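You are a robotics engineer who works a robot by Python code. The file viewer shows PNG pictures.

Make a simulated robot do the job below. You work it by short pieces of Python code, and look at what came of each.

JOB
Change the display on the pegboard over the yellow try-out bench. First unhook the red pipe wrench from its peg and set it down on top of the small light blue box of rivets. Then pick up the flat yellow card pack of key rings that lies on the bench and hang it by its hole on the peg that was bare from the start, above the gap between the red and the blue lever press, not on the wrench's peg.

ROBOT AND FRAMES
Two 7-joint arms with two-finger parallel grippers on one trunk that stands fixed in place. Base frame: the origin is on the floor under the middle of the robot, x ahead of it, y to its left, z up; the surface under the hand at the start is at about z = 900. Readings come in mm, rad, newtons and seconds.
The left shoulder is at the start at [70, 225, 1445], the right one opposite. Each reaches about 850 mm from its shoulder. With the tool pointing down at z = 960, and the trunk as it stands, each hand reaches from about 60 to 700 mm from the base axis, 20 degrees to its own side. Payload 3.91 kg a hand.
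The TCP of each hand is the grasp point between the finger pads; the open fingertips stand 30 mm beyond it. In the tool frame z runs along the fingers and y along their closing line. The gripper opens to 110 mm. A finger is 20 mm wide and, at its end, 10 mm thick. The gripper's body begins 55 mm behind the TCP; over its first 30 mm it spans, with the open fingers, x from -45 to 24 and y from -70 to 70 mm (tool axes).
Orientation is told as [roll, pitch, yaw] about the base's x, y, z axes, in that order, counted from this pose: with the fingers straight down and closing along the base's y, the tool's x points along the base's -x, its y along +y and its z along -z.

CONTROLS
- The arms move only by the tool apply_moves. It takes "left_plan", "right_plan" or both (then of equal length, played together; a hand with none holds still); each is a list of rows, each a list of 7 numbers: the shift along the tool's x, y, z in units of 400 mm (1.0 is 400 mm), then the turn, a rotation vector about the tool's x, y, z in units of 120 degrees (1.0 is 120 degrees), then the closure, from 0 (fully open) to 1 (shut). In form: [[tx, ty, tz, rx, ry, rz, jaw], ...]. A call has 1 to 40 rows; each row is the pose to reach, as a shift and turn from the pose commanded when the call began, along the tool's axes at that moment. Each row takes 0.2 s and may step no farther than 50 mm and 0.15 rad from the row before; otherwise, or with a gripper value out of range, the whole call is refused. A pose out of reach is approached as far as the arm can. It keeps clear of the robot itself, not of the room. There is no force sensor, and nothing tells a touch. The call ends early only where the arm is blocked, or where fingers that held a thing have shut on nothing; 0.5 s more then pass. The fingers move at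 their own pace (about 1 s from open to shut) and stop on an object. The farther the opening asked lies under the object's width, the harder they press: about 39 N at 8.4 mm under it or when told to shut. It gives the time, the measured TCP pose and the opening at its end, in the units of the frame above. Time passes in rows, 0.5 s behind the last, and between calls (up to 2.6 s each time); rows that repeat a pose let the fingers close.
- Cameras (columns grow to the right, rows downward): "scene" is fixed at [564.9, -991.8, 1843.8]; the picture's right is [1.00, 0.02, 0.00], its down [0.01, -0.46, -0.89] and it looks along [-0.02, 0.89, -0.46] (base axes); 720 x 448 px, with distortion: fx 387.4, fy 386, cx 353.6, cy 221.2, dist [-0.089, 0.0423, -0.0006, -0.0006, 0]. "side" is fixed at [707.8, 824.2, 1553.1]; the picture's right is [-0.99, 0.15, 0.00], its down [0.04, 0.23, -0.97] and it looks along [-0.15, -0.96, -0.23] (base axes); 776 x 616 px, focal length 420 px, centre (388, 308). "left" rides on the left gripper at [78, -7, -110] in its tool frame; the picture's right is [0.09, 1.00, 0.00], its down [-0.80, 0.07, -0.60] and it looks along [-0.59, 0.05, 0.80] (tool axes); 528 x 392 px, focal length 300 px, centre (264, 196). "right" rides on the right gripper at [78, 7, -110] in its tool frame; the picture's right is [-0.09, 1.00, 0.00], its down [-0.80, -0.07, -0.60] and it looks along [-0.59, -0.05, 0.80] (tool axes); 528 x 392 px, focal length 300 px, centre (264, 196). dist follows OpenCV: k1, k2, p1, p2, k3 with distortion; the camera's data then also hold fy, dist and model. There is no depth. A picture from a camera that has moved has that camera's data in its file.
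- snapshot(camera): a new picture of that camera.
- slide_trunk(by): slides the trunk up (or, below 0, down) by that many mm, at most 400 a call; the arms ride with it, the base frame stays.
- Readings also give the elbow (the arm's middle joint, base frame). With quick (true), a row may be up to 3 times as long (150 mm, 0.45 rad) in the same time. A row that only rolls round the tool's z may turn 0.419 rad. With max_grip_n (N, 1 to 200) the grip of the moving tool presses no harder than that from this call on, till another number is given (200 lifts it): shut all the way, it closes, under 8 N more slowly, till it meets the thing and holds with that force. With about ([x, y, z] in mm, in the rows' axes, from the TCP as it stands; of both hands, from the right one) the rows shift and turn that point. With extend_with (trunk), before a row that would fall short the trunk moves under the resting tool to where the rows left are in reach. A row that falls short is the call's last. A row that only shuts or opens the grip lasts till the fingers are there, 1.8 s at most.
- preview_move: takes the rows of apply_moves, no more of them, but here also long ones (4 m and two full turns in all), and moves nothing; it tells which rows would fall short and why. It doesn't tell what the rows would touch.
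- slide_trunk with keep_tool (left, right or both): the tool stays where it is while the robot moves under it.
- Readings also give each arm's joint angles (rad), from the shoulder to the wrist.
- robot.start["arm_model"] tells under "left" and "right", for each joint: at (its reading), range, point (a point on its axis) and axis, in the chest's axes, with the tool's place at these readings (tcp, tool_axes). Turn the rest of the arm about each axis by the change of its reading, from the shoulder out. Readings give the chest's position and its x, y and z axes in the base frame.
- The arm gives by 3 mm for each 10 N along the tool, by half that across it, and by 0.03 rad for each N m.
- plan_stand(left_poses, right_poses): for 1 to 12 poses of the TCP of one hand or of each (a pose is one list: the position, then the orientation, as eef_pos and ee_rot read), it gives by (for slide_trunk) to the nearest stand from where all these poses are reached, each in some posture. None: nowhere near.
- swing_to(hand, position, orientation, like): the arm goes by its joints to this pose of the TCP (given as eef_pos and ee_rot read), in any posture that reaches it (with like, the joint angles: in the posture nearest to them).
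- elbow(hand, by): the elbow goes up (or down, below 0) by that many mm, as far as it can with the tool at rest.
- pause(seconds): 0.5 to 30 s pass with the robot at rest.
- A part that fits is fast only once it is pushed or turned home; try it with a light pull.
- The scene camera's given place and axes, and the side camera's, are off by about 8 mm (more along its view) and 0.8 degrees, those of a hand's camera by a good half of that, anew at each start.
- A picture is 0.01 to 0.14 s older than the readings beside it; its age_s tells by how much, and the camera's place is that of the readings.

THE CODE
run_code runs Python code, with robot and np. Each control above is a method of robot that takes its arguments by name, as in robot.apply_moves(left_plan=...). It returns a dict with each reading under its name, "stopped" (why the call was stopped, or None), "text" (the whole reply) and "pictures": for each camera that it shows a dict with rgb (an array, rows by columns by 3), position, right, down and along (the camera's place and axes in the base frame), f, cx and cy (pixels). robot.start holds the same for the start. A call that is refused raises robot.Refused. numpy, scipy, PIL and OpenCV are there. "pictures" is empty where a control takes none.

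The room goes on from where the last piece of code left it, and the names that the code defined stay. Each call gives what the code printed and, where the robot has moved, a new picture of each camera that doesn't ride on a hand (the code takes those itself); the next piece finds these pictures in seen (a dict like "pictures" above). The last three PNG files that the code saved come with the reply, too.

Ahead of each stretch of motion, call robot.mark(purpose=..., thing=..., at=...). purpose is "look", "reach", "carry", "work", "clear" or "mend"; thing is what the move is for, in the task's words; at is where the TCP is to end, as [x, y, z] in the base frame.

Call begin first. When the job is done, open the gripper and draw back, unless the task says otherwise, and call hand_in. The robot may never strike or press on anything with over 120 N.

Request:
begin()

```text
The code runs in /workdir/runs/start0.
time_s: 0.0
left_eef_pos: [418.5, 135.6, 1529.8]
left_ee_rot: [0.001, 0.001, 0.0]
left_gripper_width: 110.2
left_joint angles: [2.941, 0.213, -2.395, 1.597, -1.463, 1.276, 2.407]
left_elbow: [143.2, 272.8, 1731.2]
right_eef_pos: [359.7, -479.7, 1615.2]
right_ee_rot: [0.002, 0.001, 0.001]
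right_gripper_width: 109.9
right_joint angles: [2.719, -0.101, 2.149, 1.246, -1.211, 2.007, 1.026]
right_elbow: [204.7, -212.5, 1715.5]
trunk travel left (down, up): [-940.0, 0.0]
chest position: [4.6, -1.4, 1444.2]
chest axes: [[1.0, 0.0, -0.0032], [0.0, 1.0, 0.0008], [0.0032, -0.0008, 1.0]]
at 0 s; pictures: scene, side
```

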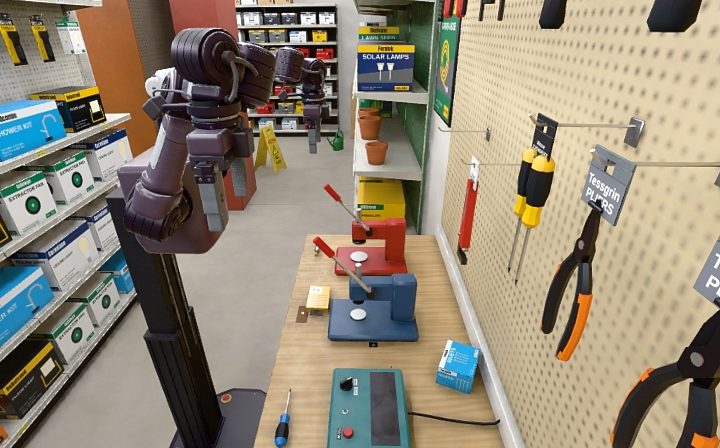

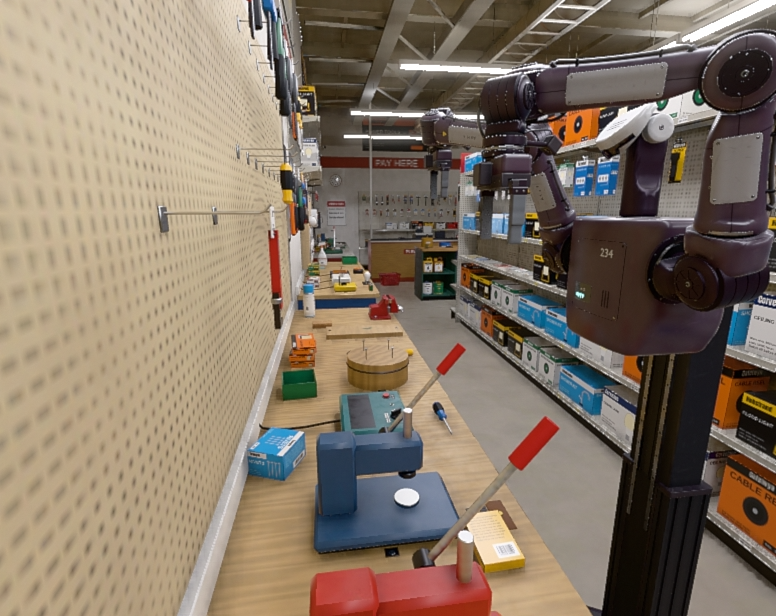

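```python
import numpy as np, cv2, json
from PIL import Image
print(robot.start.keys())
print(json.dumps(robot.start["arm_model"], default=str))
for k,v in robot.start['pictures'].items():
    print(k, {a:(b if a!='rgb' else b.shape) for a,b in v.items()})
P={}
for c in ['scene','side','left','right']:
    r=robot.snapshot(camera=c)
    P[c]=r['pictures'][c]
    print(c, {a:(b if a!='rgb' else b.shape) for a,b in P[c].items()})
def save(p,name,box=None,s=2):
    im=Image.fromarray(p['rgb'] if isinstance(p,dict) else p)
    if box: im=im.crop(box)
    im=im.resize((int(im.width*s),int(im.height*s)),Image.BICUBIC)
    im.save(name)
save(P['left'],'l.png');save(P['right'],'r.png');save(P['scene'],'s.png')
```

```text
dict_keys(['stopped', 'text', 'time_s', 'left_eef_pos', 'left_ee_rot', 'left_gripper_width', 'left_joint angles', 'left_elbow', 'right_eef_pos', 'right_ee_rot', 'right_gripper_width', 'right_joint angles', 'right_elbow', 'trunk travel left (down, up)', 'chest position', 'chest axes', 'pictures', 'arm_model'])
{"left": {"at": [2.94071, 0.2138, -2.39424, 1.59645, -1.46328, 1.27514, 2.40751], "range": [[-1.15192, 2.96706], [-0.40143, 2.56563], [-2.56563, 2.56563], [0.03491, 2.51327], [-1.46608, 1.46608], [-2.00713, 2.00713], [-3.00197, 3.00197]], "point": [[65.3, 156.2, 0.3], [65.3, 226.2, 0.2], [82.6, 245.3, 86.4], [137.8, 276.8, 287.6], [353.6, 89.9, 299.1], [407.0, 137.9, 277.6], [407.3, 137.9, 222.6]], "axis": [[0.0, -1.0, 0.0008], [-0.9805, 0.0002, 0.1963], [-0.1918, -0.2129, -0.9581], [0.6359, 0.7166, -0.2866], [-0.211, -0.1958, -0.9577], [-0.6698, 0.7425, -0.0043], [-0.0056, 0.0007, 1.0]], "slides": [false, false, false, false, false, false, false], "tcp": [408.1, 137.8, 87.6], "tool_axes": [[-1.0, 0.0002, -0.0056], [0.0002, 1.0, -0.0007], [0.0056, -0.0007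, -1.0]]}, "right": {"at": [2.71887, -0.10053, 2.14867, 1.24547, -1.21039, 2.00695, 1.02713], "range": [[-1.15192, 2.96706], [-0.40143, 2.56563], [-2.56563, 2.56563], [0.03491, 2.51327], [-1.46608, 1.46608], [-2.00713, 2.00713], [-3.00197, 3.00197]], "point": [[65.3, -153.8, 0.5], [65.3, -223.8, 0.6], [101.8, -214.7, 82.4], [197.6, -210.2, 270.3], [382.7, -418.8, 332.0], [347.4, -477.0, 363.5], [347.7, -477.0, 308.5]], "axis": [[0.0, -1.0, 0.0008], [0.9133, -0.0003, -0.4073], [0.4052, 0.1011, 0.9086], [0.7427, 0.5432, -0.3917], [0.2136, 0.3622, 0.9073], [0.8558, -0.5173, 0.005], [0.0054, -0.0007, -1.0]], "slides": [false, false, false, false, false, false, false], "tcp": [348.4, -477.1, 173.5], "tool_axes": [[-1.0, -0.0001, -0.0054], [-0.0001, 1.0, -0.0007], [0.0054, -0.0007, -1.0]]}}
scene {'position': array([ 564.9, -991.8, 1843.8]), 'right': array([0.9998, 0.0177, 0.    ]), 'down': array([ 0.0082, -0.4607, -0.8875]), 'along': array([-0.0157,  0.8874, -0.4608]), 'f': 387.4, 'cx': 353.6, 'cy': 221.2, 'fy': 386.0, 'dist': array([-0.089 ,  0.0423, -0.0006, -0.0006,  0.    ]), 'model': 'radial', 'age_s': 0.026, 'rgb': (448, 720, 3)}
right {'position': array([ 280.9, -472.2, 1724.3]), 'right': array([ 8.820e-02,  9.961e-01, -4.000e-04]), 'down': array([ 0.8021, -0.0707,  0.593 ]), 'along': array([ 0.5907, -0.0527, -0.8051]), 'f': 300.2, 'cx': 264.0, 'cy': 196.0, 'age_s': 0.034, 'rgb': (392, 528, 3)}
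left {'position': array([ 339.9,  128.9, 1638.3]), 'right': array([-0.0886,  0.996 ,  0.0014]), 'down': array([0.8009, 0.0705, 0.5946]), 'along': array([ 0.5922,  0.0539, -0.804 ]), 'f': 300.2, 'cx': 264.0, 'cy': 196.0, 'age_s': 0.032, 'rgb': (392, 528, 3)}
side {'position': array([ 707.8,  824.2, 1553.1]), 'right': array([-0.9885,  0.1509,  0.    ]), 'down': array([ 0.0353,  0.2312, -0.9723]), 'along': array([-0.1467, -0.9611, -0.2339]), 'f': 420.5, 'cx': 388.0, 'cy': 308.0, 'age_s': 0.052, 'rgb': (616, 776, 3)}
scene {'position': array([ 564.9, -991.8, 1843.8]), 'right': array([0.9998, 0.0177, 0.    ]), 'down': array([ 0.0082, -0.4607, -0.8875]), 'along': array([-0.0157,  0.8874, -0.4608]), 'f': 387.4, 'cx': 353.6, 'cy': 221.2, 'fy': 386.0, 'dist': array([-0.089 ,  0.0423, -0.0006, -0.0006,  0.    ]), 'model': 'radial', 'age_s': 0.026, 'rgb': (448, 720, 3)}
side {'position': array([ 707.8,  824.2, 1553.1]), 'right': array([-0.9885,  0.1509,  0.    ]), 'down': array([ 0.0353,  0.2312, -0.9723]), 'along': array([-0.1467, -0.9611, -0.2339]), 'f': 420.5, 'cx': 388.0, 'cy': 308.0, 'age_s': 0.052, 'rgb': (616, 776, 3)}
left {'position': array([ 339.9,  128.9, 1638.3]), 'right': array([-0.0886,  0.996 ,  0.0014]), 'down': array([0.8009, 0.0705, 0.5946]), 'along': array([ 0.5922,  0.0539, -0.804 ]), 'f': 300.2, 'cx': 264.0, 'cy': 196.0, 'age_s': 0.032, 'rgb': (392, 528, 3)}
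right {'position': array([ 280.9, -472.2, 1724.3]), 'right': array([ 8.820e-02,  9.961e-01, -4.000e-04]), 'down': array([ 0.8021, -0.0707,  0.593 ]), 'along': array([ 0.5907, -0.0527, -0.8051]), 'f': 300.2, 'cx': 264.0, 'cy': 196.0, 'age_s': 0.034, 'rgb': (392, 528, 3)}
at 0 s; pictures: l.png, r.png, s.png
```

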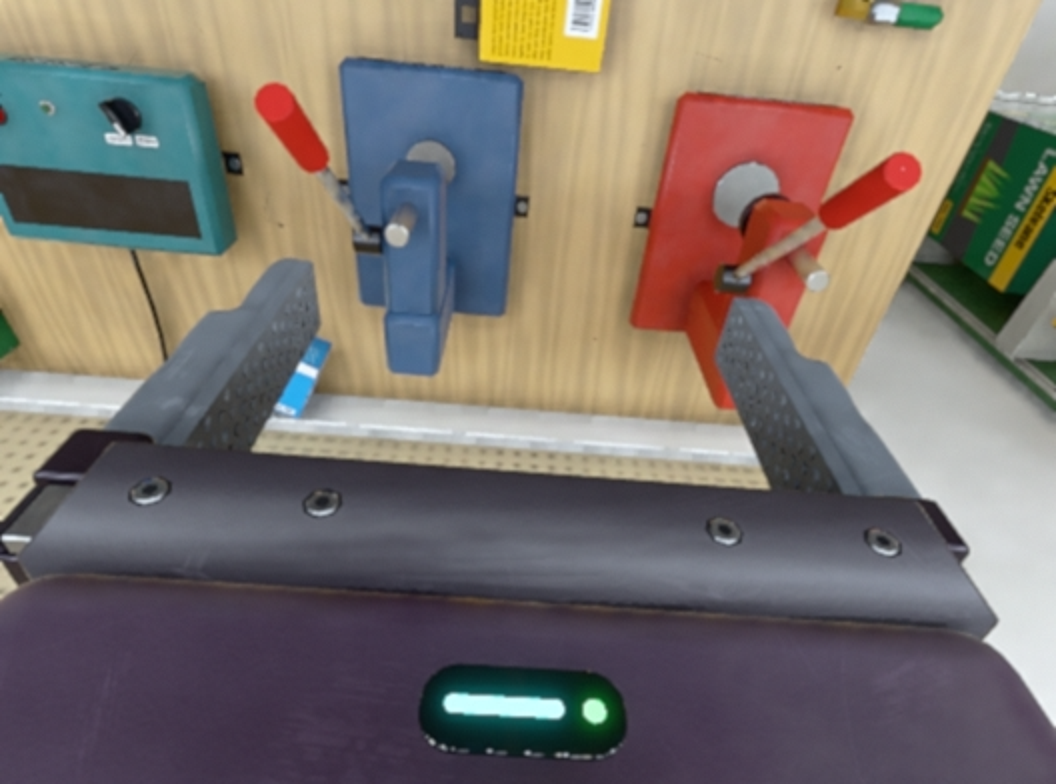

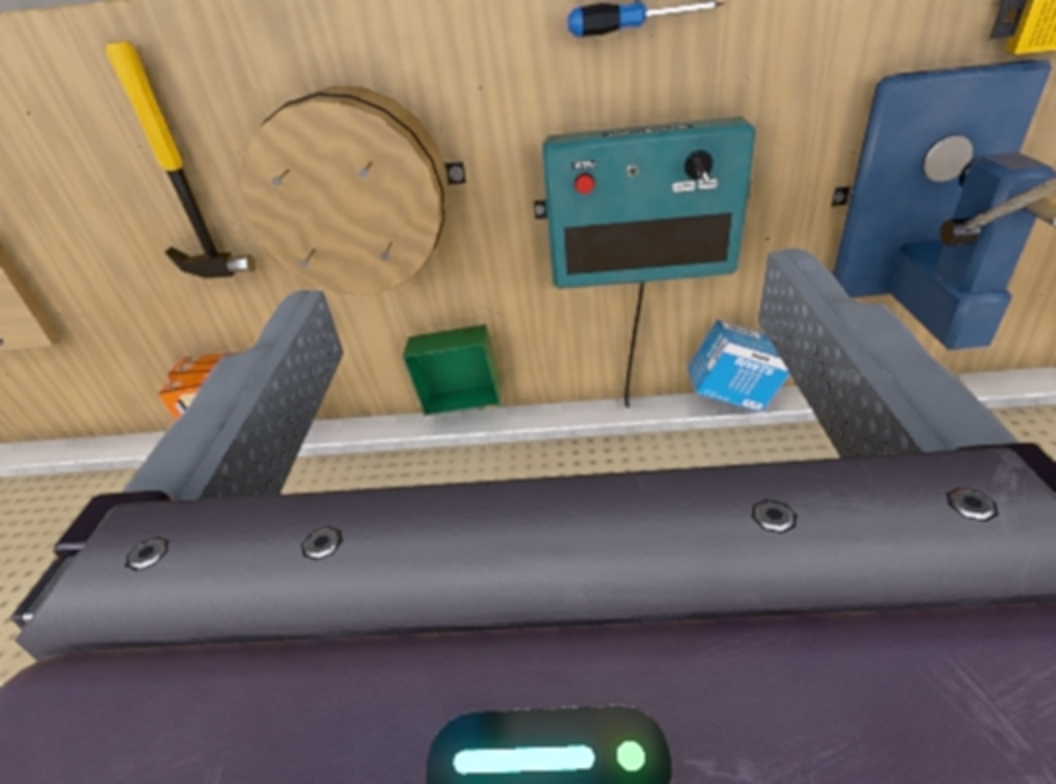

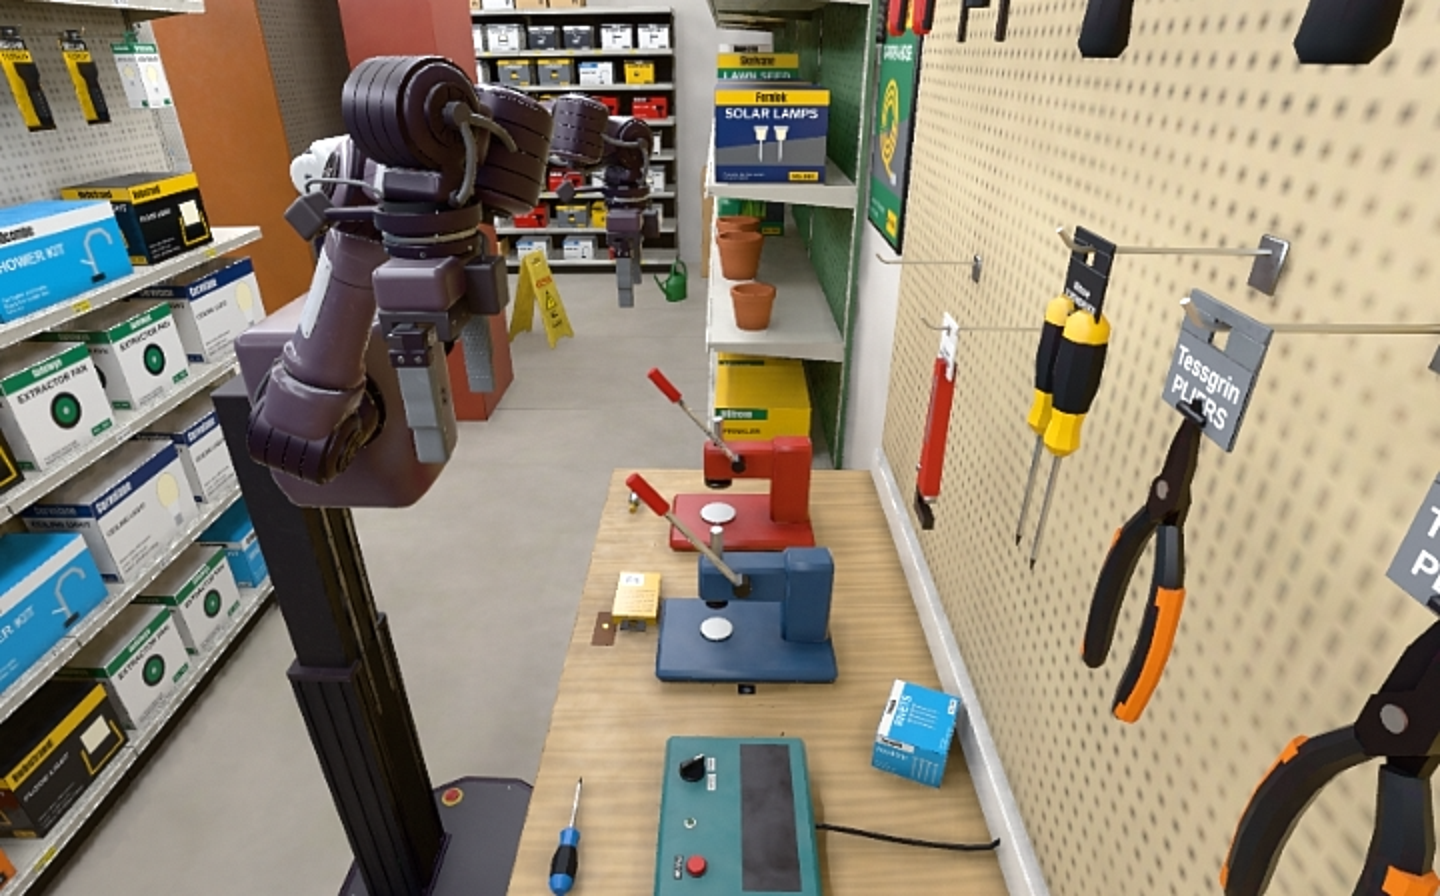

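```python
from PIL import ImageDraw
def crop(p,name,box,s=6,grid=10):
    im=Image.fromarray(p['rgb'] if isinstance(p,dict) else p).crop(box)
    im=im.resize((int(im.width*s),int(im.height*s)),Image.BICUBIC)
    d=ImageDraw.Draw(im)
    if grid:
        for x in range((box[0]//grid+1)*grid,box[2],grid):
            X=(x-box[0]+0.5)*s
            d.line([(X,0),(X,8)],fill=(255,0,255)); d.text((X+2,8),str(x),fill=(255,0,255))
        for y in range((box[1]//grid+1)*grid,box[3],grid):
            Y=(y-box[1]+0.5)*s
            d.line([(0,Y),(8,Y)],fill=(255,0,255)); d.text((10,Y-4),str(y),fill=(255,0,255))
    im.save(name)
    return im
def avg(cam,n=8):
    ps=[robot.snapshot(camera=cam)['pictures'][cam] for i in range(n)]
    p=dict(ps[-1]); p['rgb']=np.clip(np.mean([q['rgb'].astype(float) for q in ps],0)+.5,0,255).astype(np.uint8)
    return p
P0={c:avg(c) for c in ['scene','side','left','right']}
crop(P0['scene'],'a.png',(420,110,540,280),6)
crop(P0['side'],'b.png',(145,180,325,340),6)
crop(P0['side'],'c.png',(440,480,560,590),8)
```

```text
at 0 s; pictures: a.png, b.png, c.png
```

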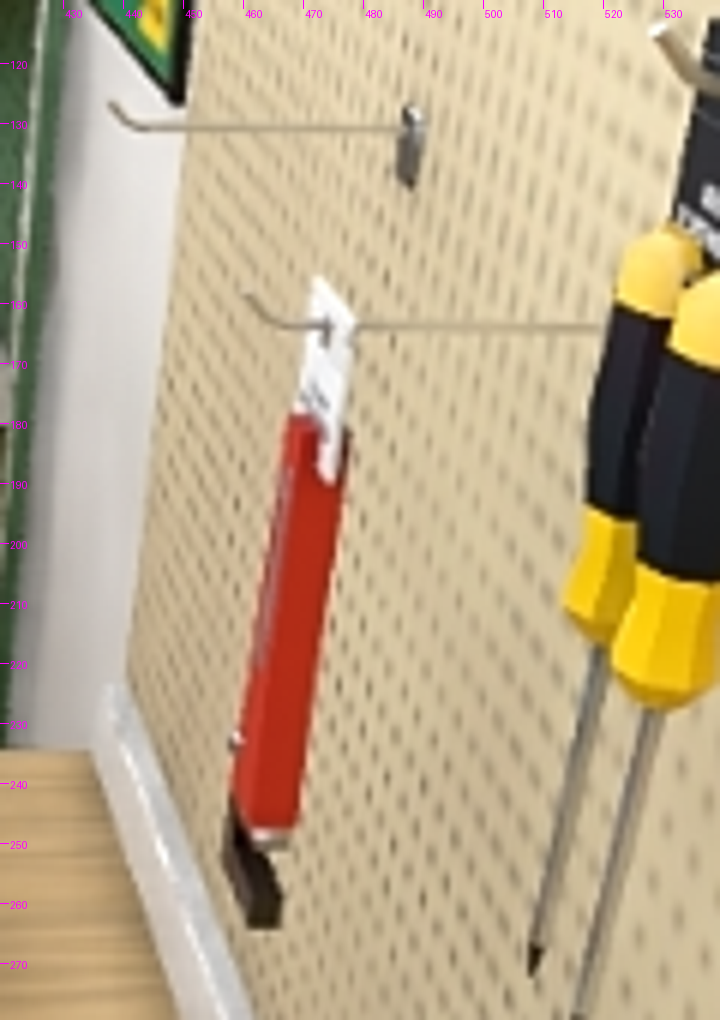

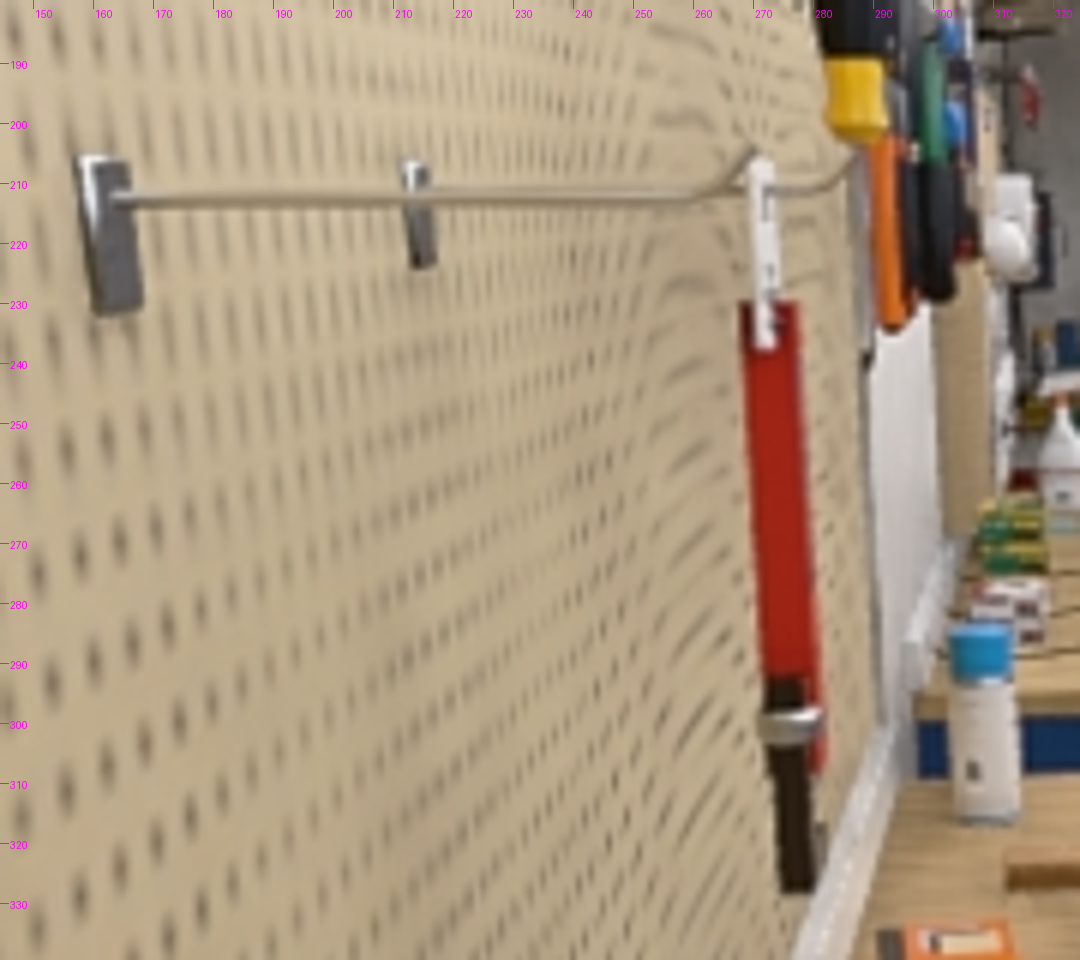

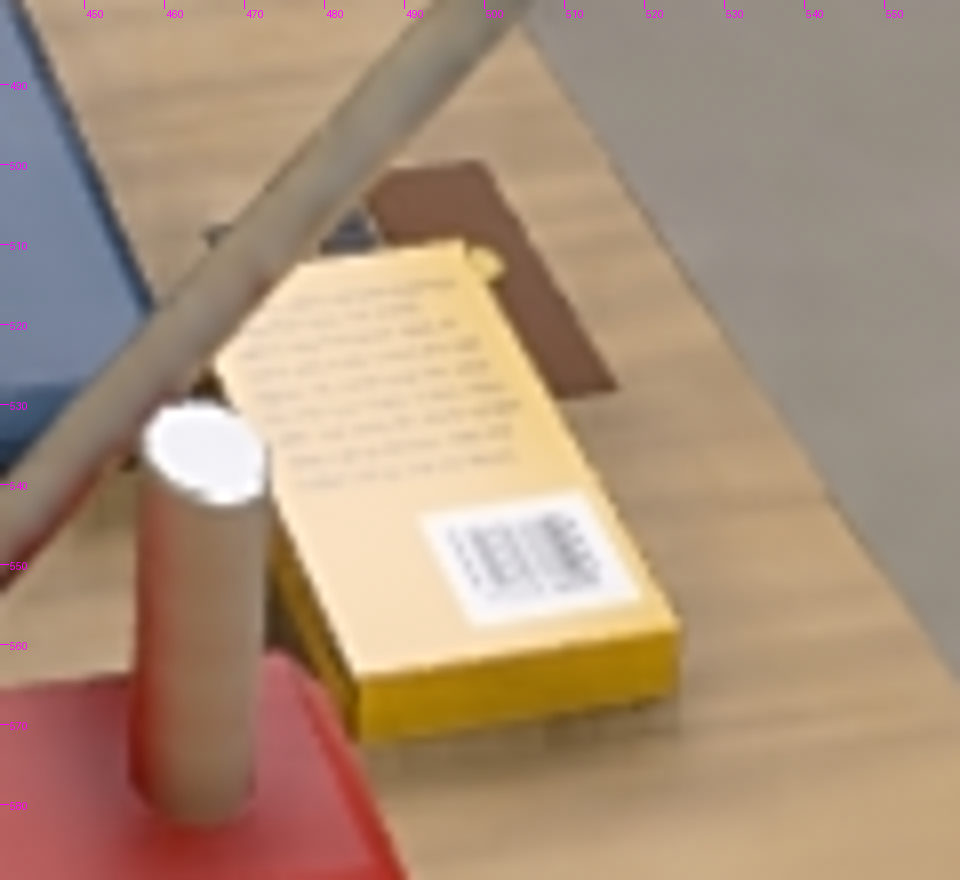

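```python
crop(P0['scene'],'a.png',(285,270,365,335),12)
crop(P0['scene'],'b.png',(420,325,500,405),12)
crop(P0['side'],'c.png',(235,415,325,490),11)
```

```text
at 0 s; pictures: a.png, b.png, c.png
```

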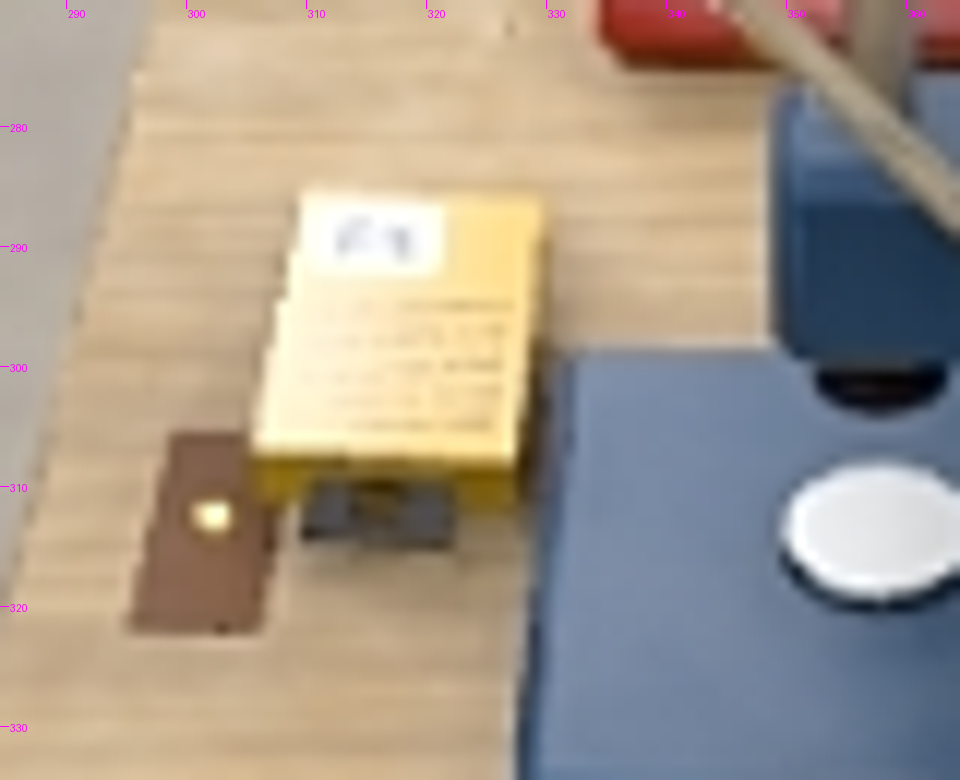

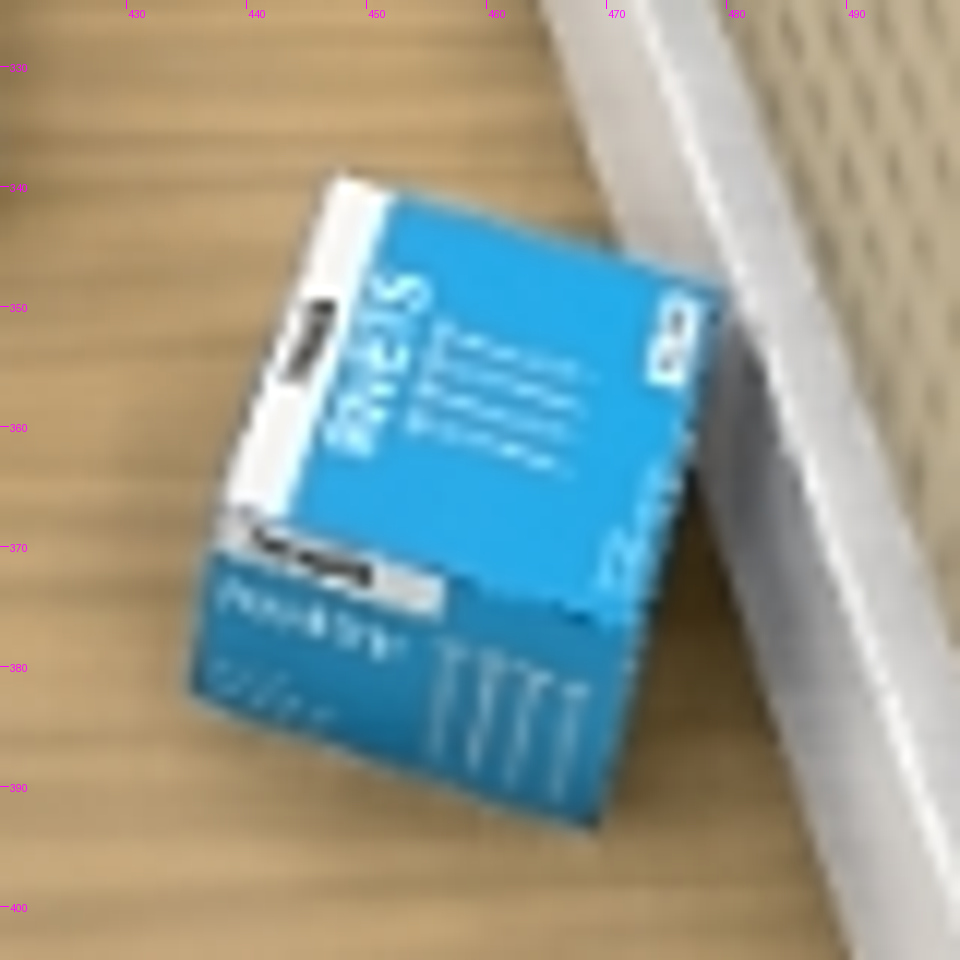

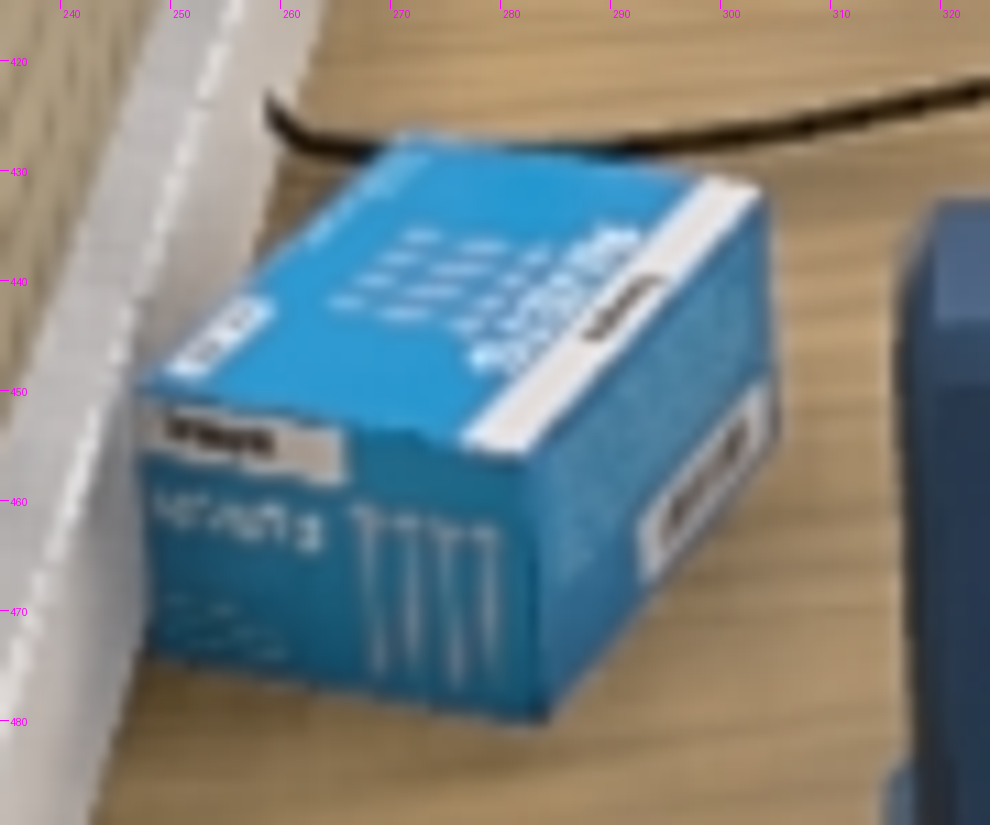

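```python
crop(P0['left'],'a.png',(210,0,330,60),9)
crop(P0['right'],'b.png',(330,145,410,220),12)
crop(P0['side'],'c.png',(230,320,580,616),3,20)
```

```text
at 0 s; pictures: a.png, b.png, c.png
```

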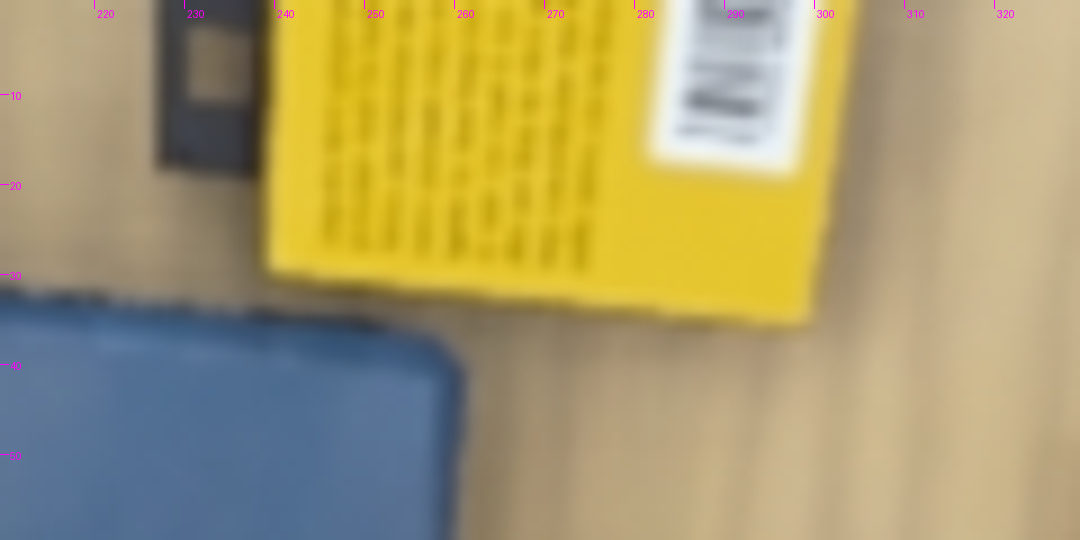

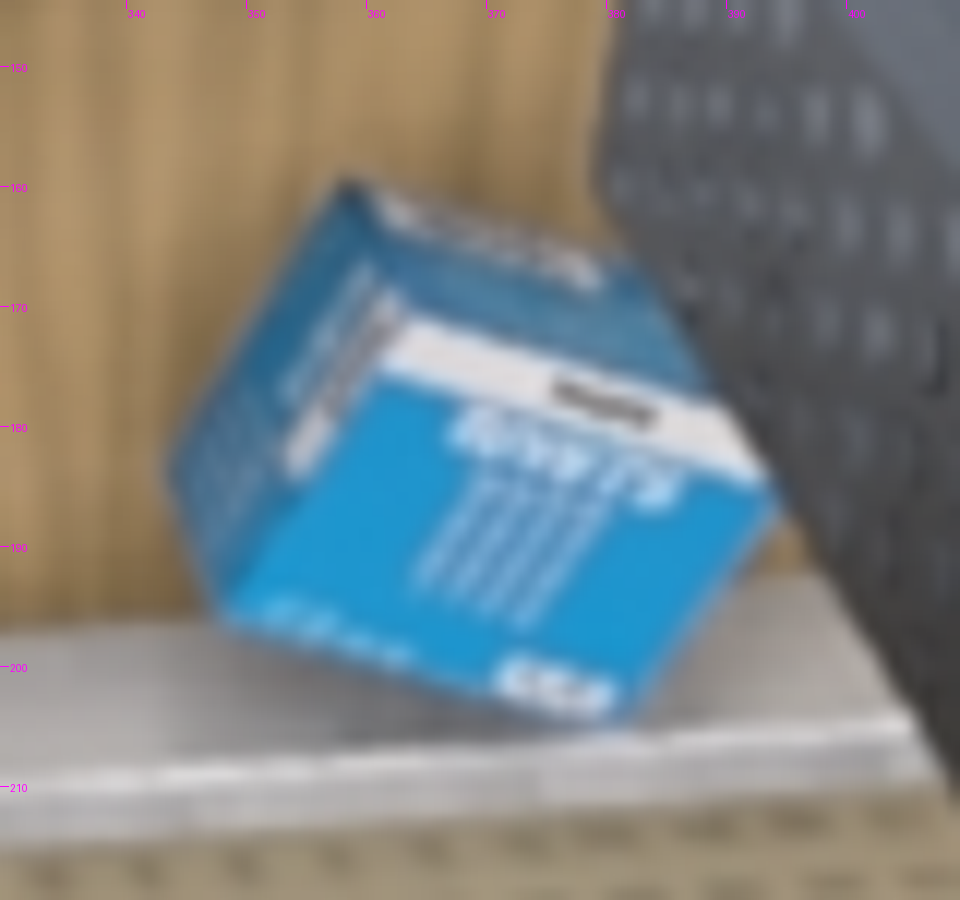

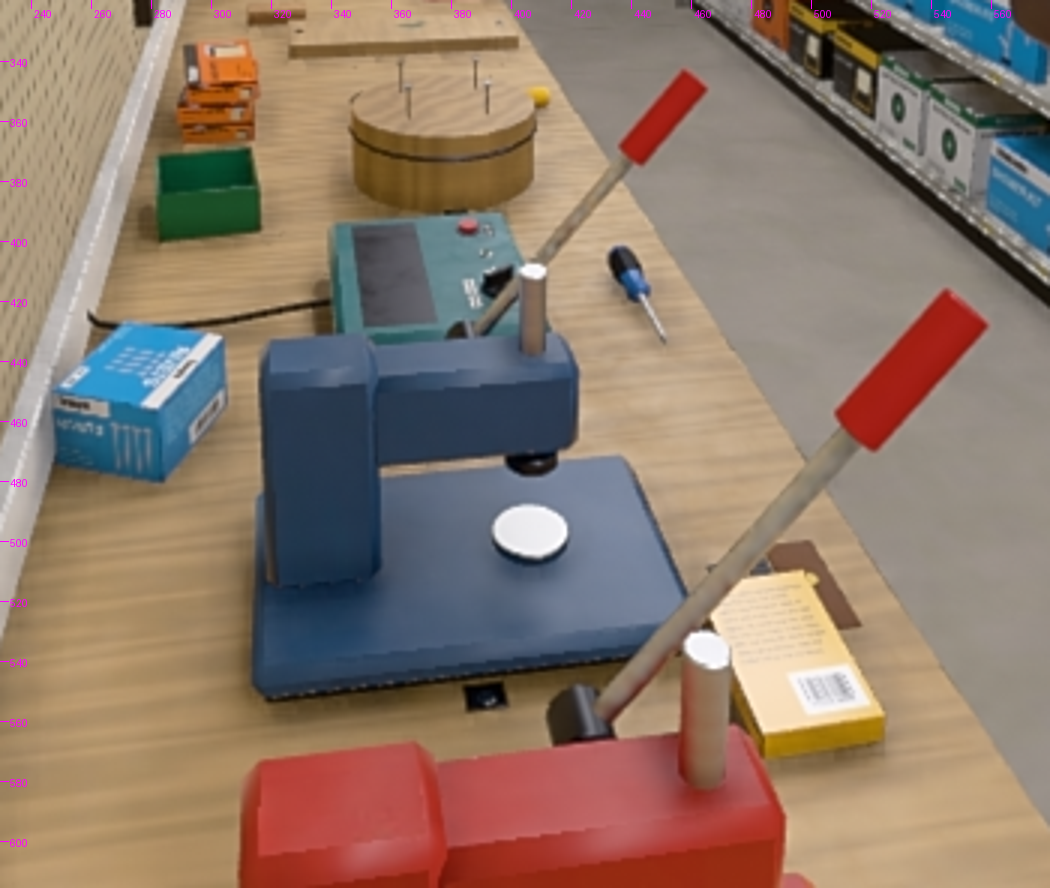

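```python
crop(P0['scene'],'a.png',(270,175,440,448),4,10)
crop(P0['left'],'b.png',(0,0,528,220),2.7,20)
crop(P0['right'],'c.png',(200,0,528,220),4,20)
```

```text
at 0 s; pictures: a.png, b.png, c.png
```

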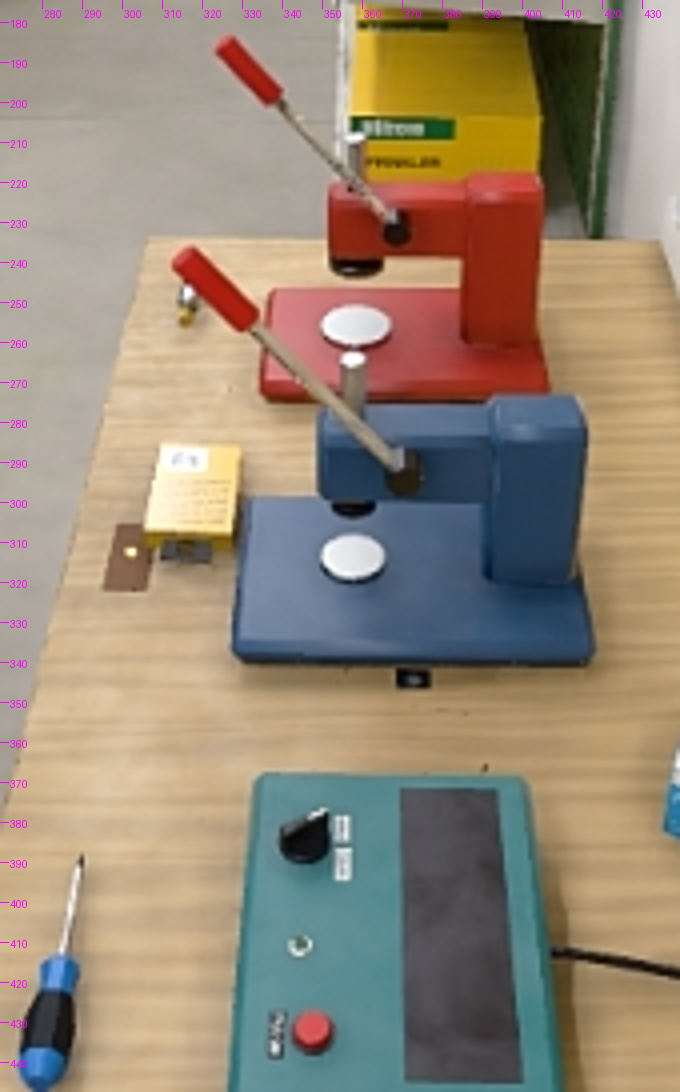

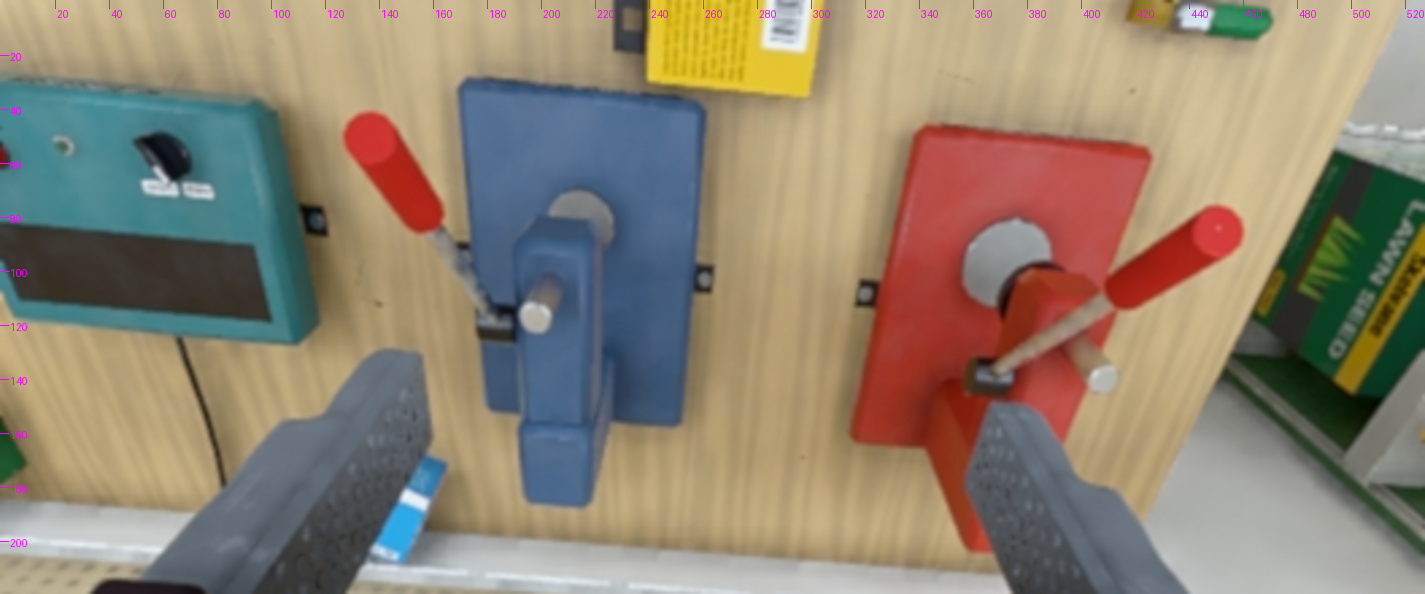

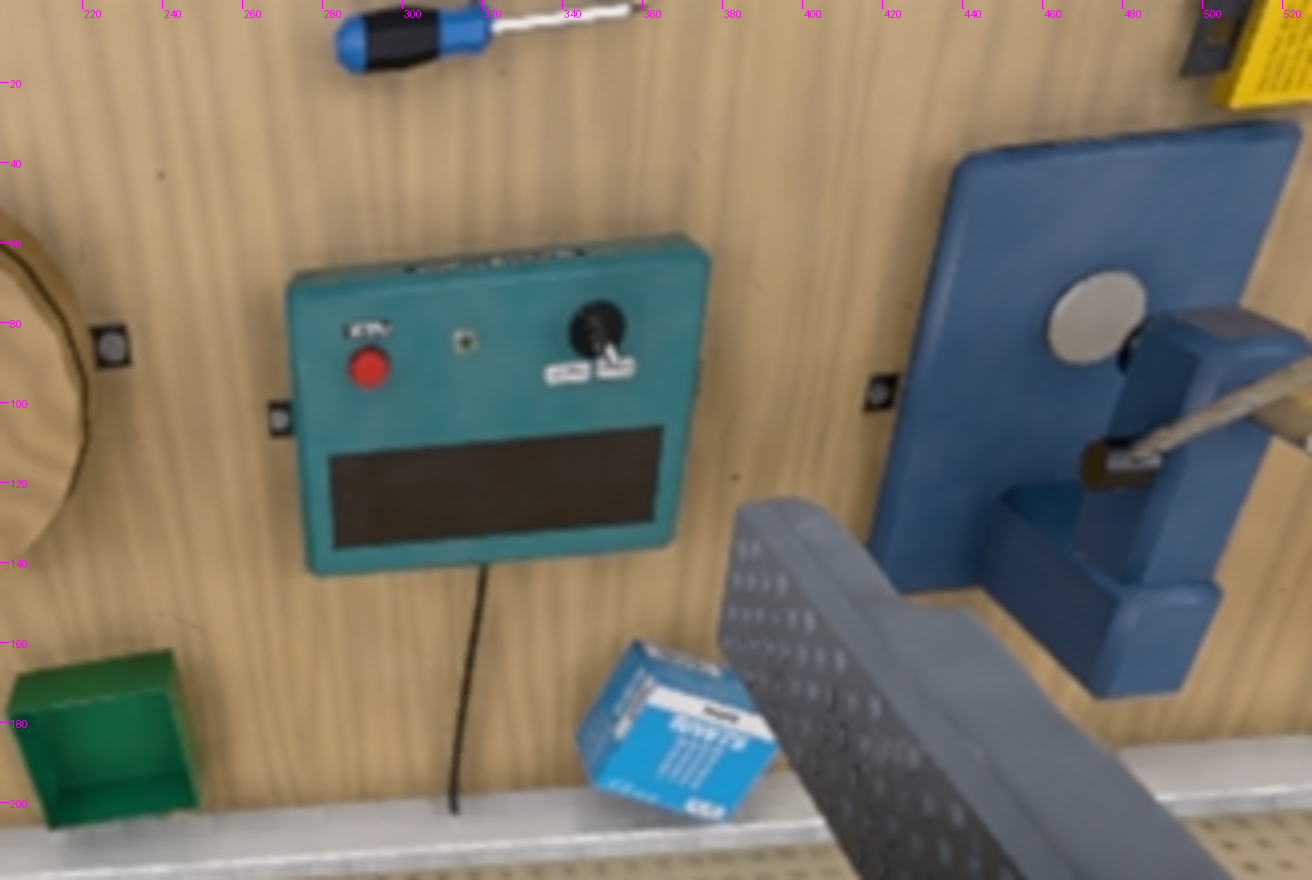

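```python
from scipy.spatial.transform import Rotation as Rot
R0=np.array([[-1,0,0],[0,1,0],[0,0,-1.]]).T
def Rof(rpy): return Rot.from_euler('xyz',rpy).as_matrix()@R0
def rpyof(R): return Rot.from_matrix(R@R0.T).as_euler('xyz')
def camR(p): return np.array([p['right'],p['down'],p['along']])
def proj(p,X):
    X=np.atleast_2d(np.array(X,float))
    c=(X-p['position'])@camR(p).T
    x=c[:,0]/c[:,2];y=c[:,1]/c[:,2]
    if 'dist' in p:
        k1,k2,p1,p2,k3=p['dist'];r2=x*x+y*y;f=1+k1*r2+k2*r2**2+k3*r2**3
        x,y=x*f+2*p1*x*y+p2*(r2+2*x*x),y*f+p1*(r2+2*y*y)+2*p2*x*y
    return np.squeeze(np.stack([p['f']*x+p['cx'],p.get('fy',p['f'])*y+p['cy']],1)-0.5)
def ray(p,uv):
    u,v=np.array(uv,float)+0.5
    K=np.array([[p['f'],0,p['cx']],[0,p.get('fy',p['f']),p['cy']],[0,0,1.]])
    xy=cv2.undistortPoints(np.array([[[u,v]]]),K,np.array(p.get('dist',np.zeros(5)),float))[0,0]
    d=camR(p).T@np.array([xy[0],xy[1],1]);return np.array(p['position'],float),d/np.linalg.norm(d)
def onplane(p,uv,ax,val):
    o,d=ray(p,uv);return o+d*(val-o[ax])/d[ax]
def tri(obs):
    A=np.zeros((3,3));b=np.zeros(3)
    for p,uv in obs:
        o,d=ray(p,uv);M=np.eye(3)-np.outer(d,d);A+=M;b+=M@o
    X=np.linalg.solve(A,b)
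    return X,[np.round(proj(p,X)-uv,1) for p,uv in obs]
def cropm(p,name,box,s,pts=(),lines=(),grid=10):
    im=crop(p,name,box,s,grid);d=ImageDraw.Draw(im)
    T=lambda X:tuple((proj(p,X)-np.array(box[:2])+0.5)*s)
    for X in pts:
        u,v=T(X);d.ellipse([u-3,v-3,u+3,v+3],outline=(0,255,0))
    for a,b in lines: d.line([T(a),T(b)],fill=(0,255,0))
    im.save(name);return im
st=robot.start
def fingerpts(pos,rot,w):
    R=Rof(rot);return [np.array(pos)+R@np.array([x,s*(w/2+t),30]) for s in(-1,1) for x in(-10,10) for t in (0,10)]
fl=fingerpts(st['left_eef_pos'],st['left_ee_rot'],110);fr=fingerpts(st['right_eef_pos'],st['right_ee_rot'],110)
cropm(P0['scene'],'a.png',(180,100,340,240),6,fl+fr)
cropm(P0['side'],'b.png',(415,140,545,255),8,fl+fr)
cropm(P0['left'],'c.png',(80,100,450,250),3,fl)
```

```text
at 0 s; pictures: a.png, b.png, c.png
```

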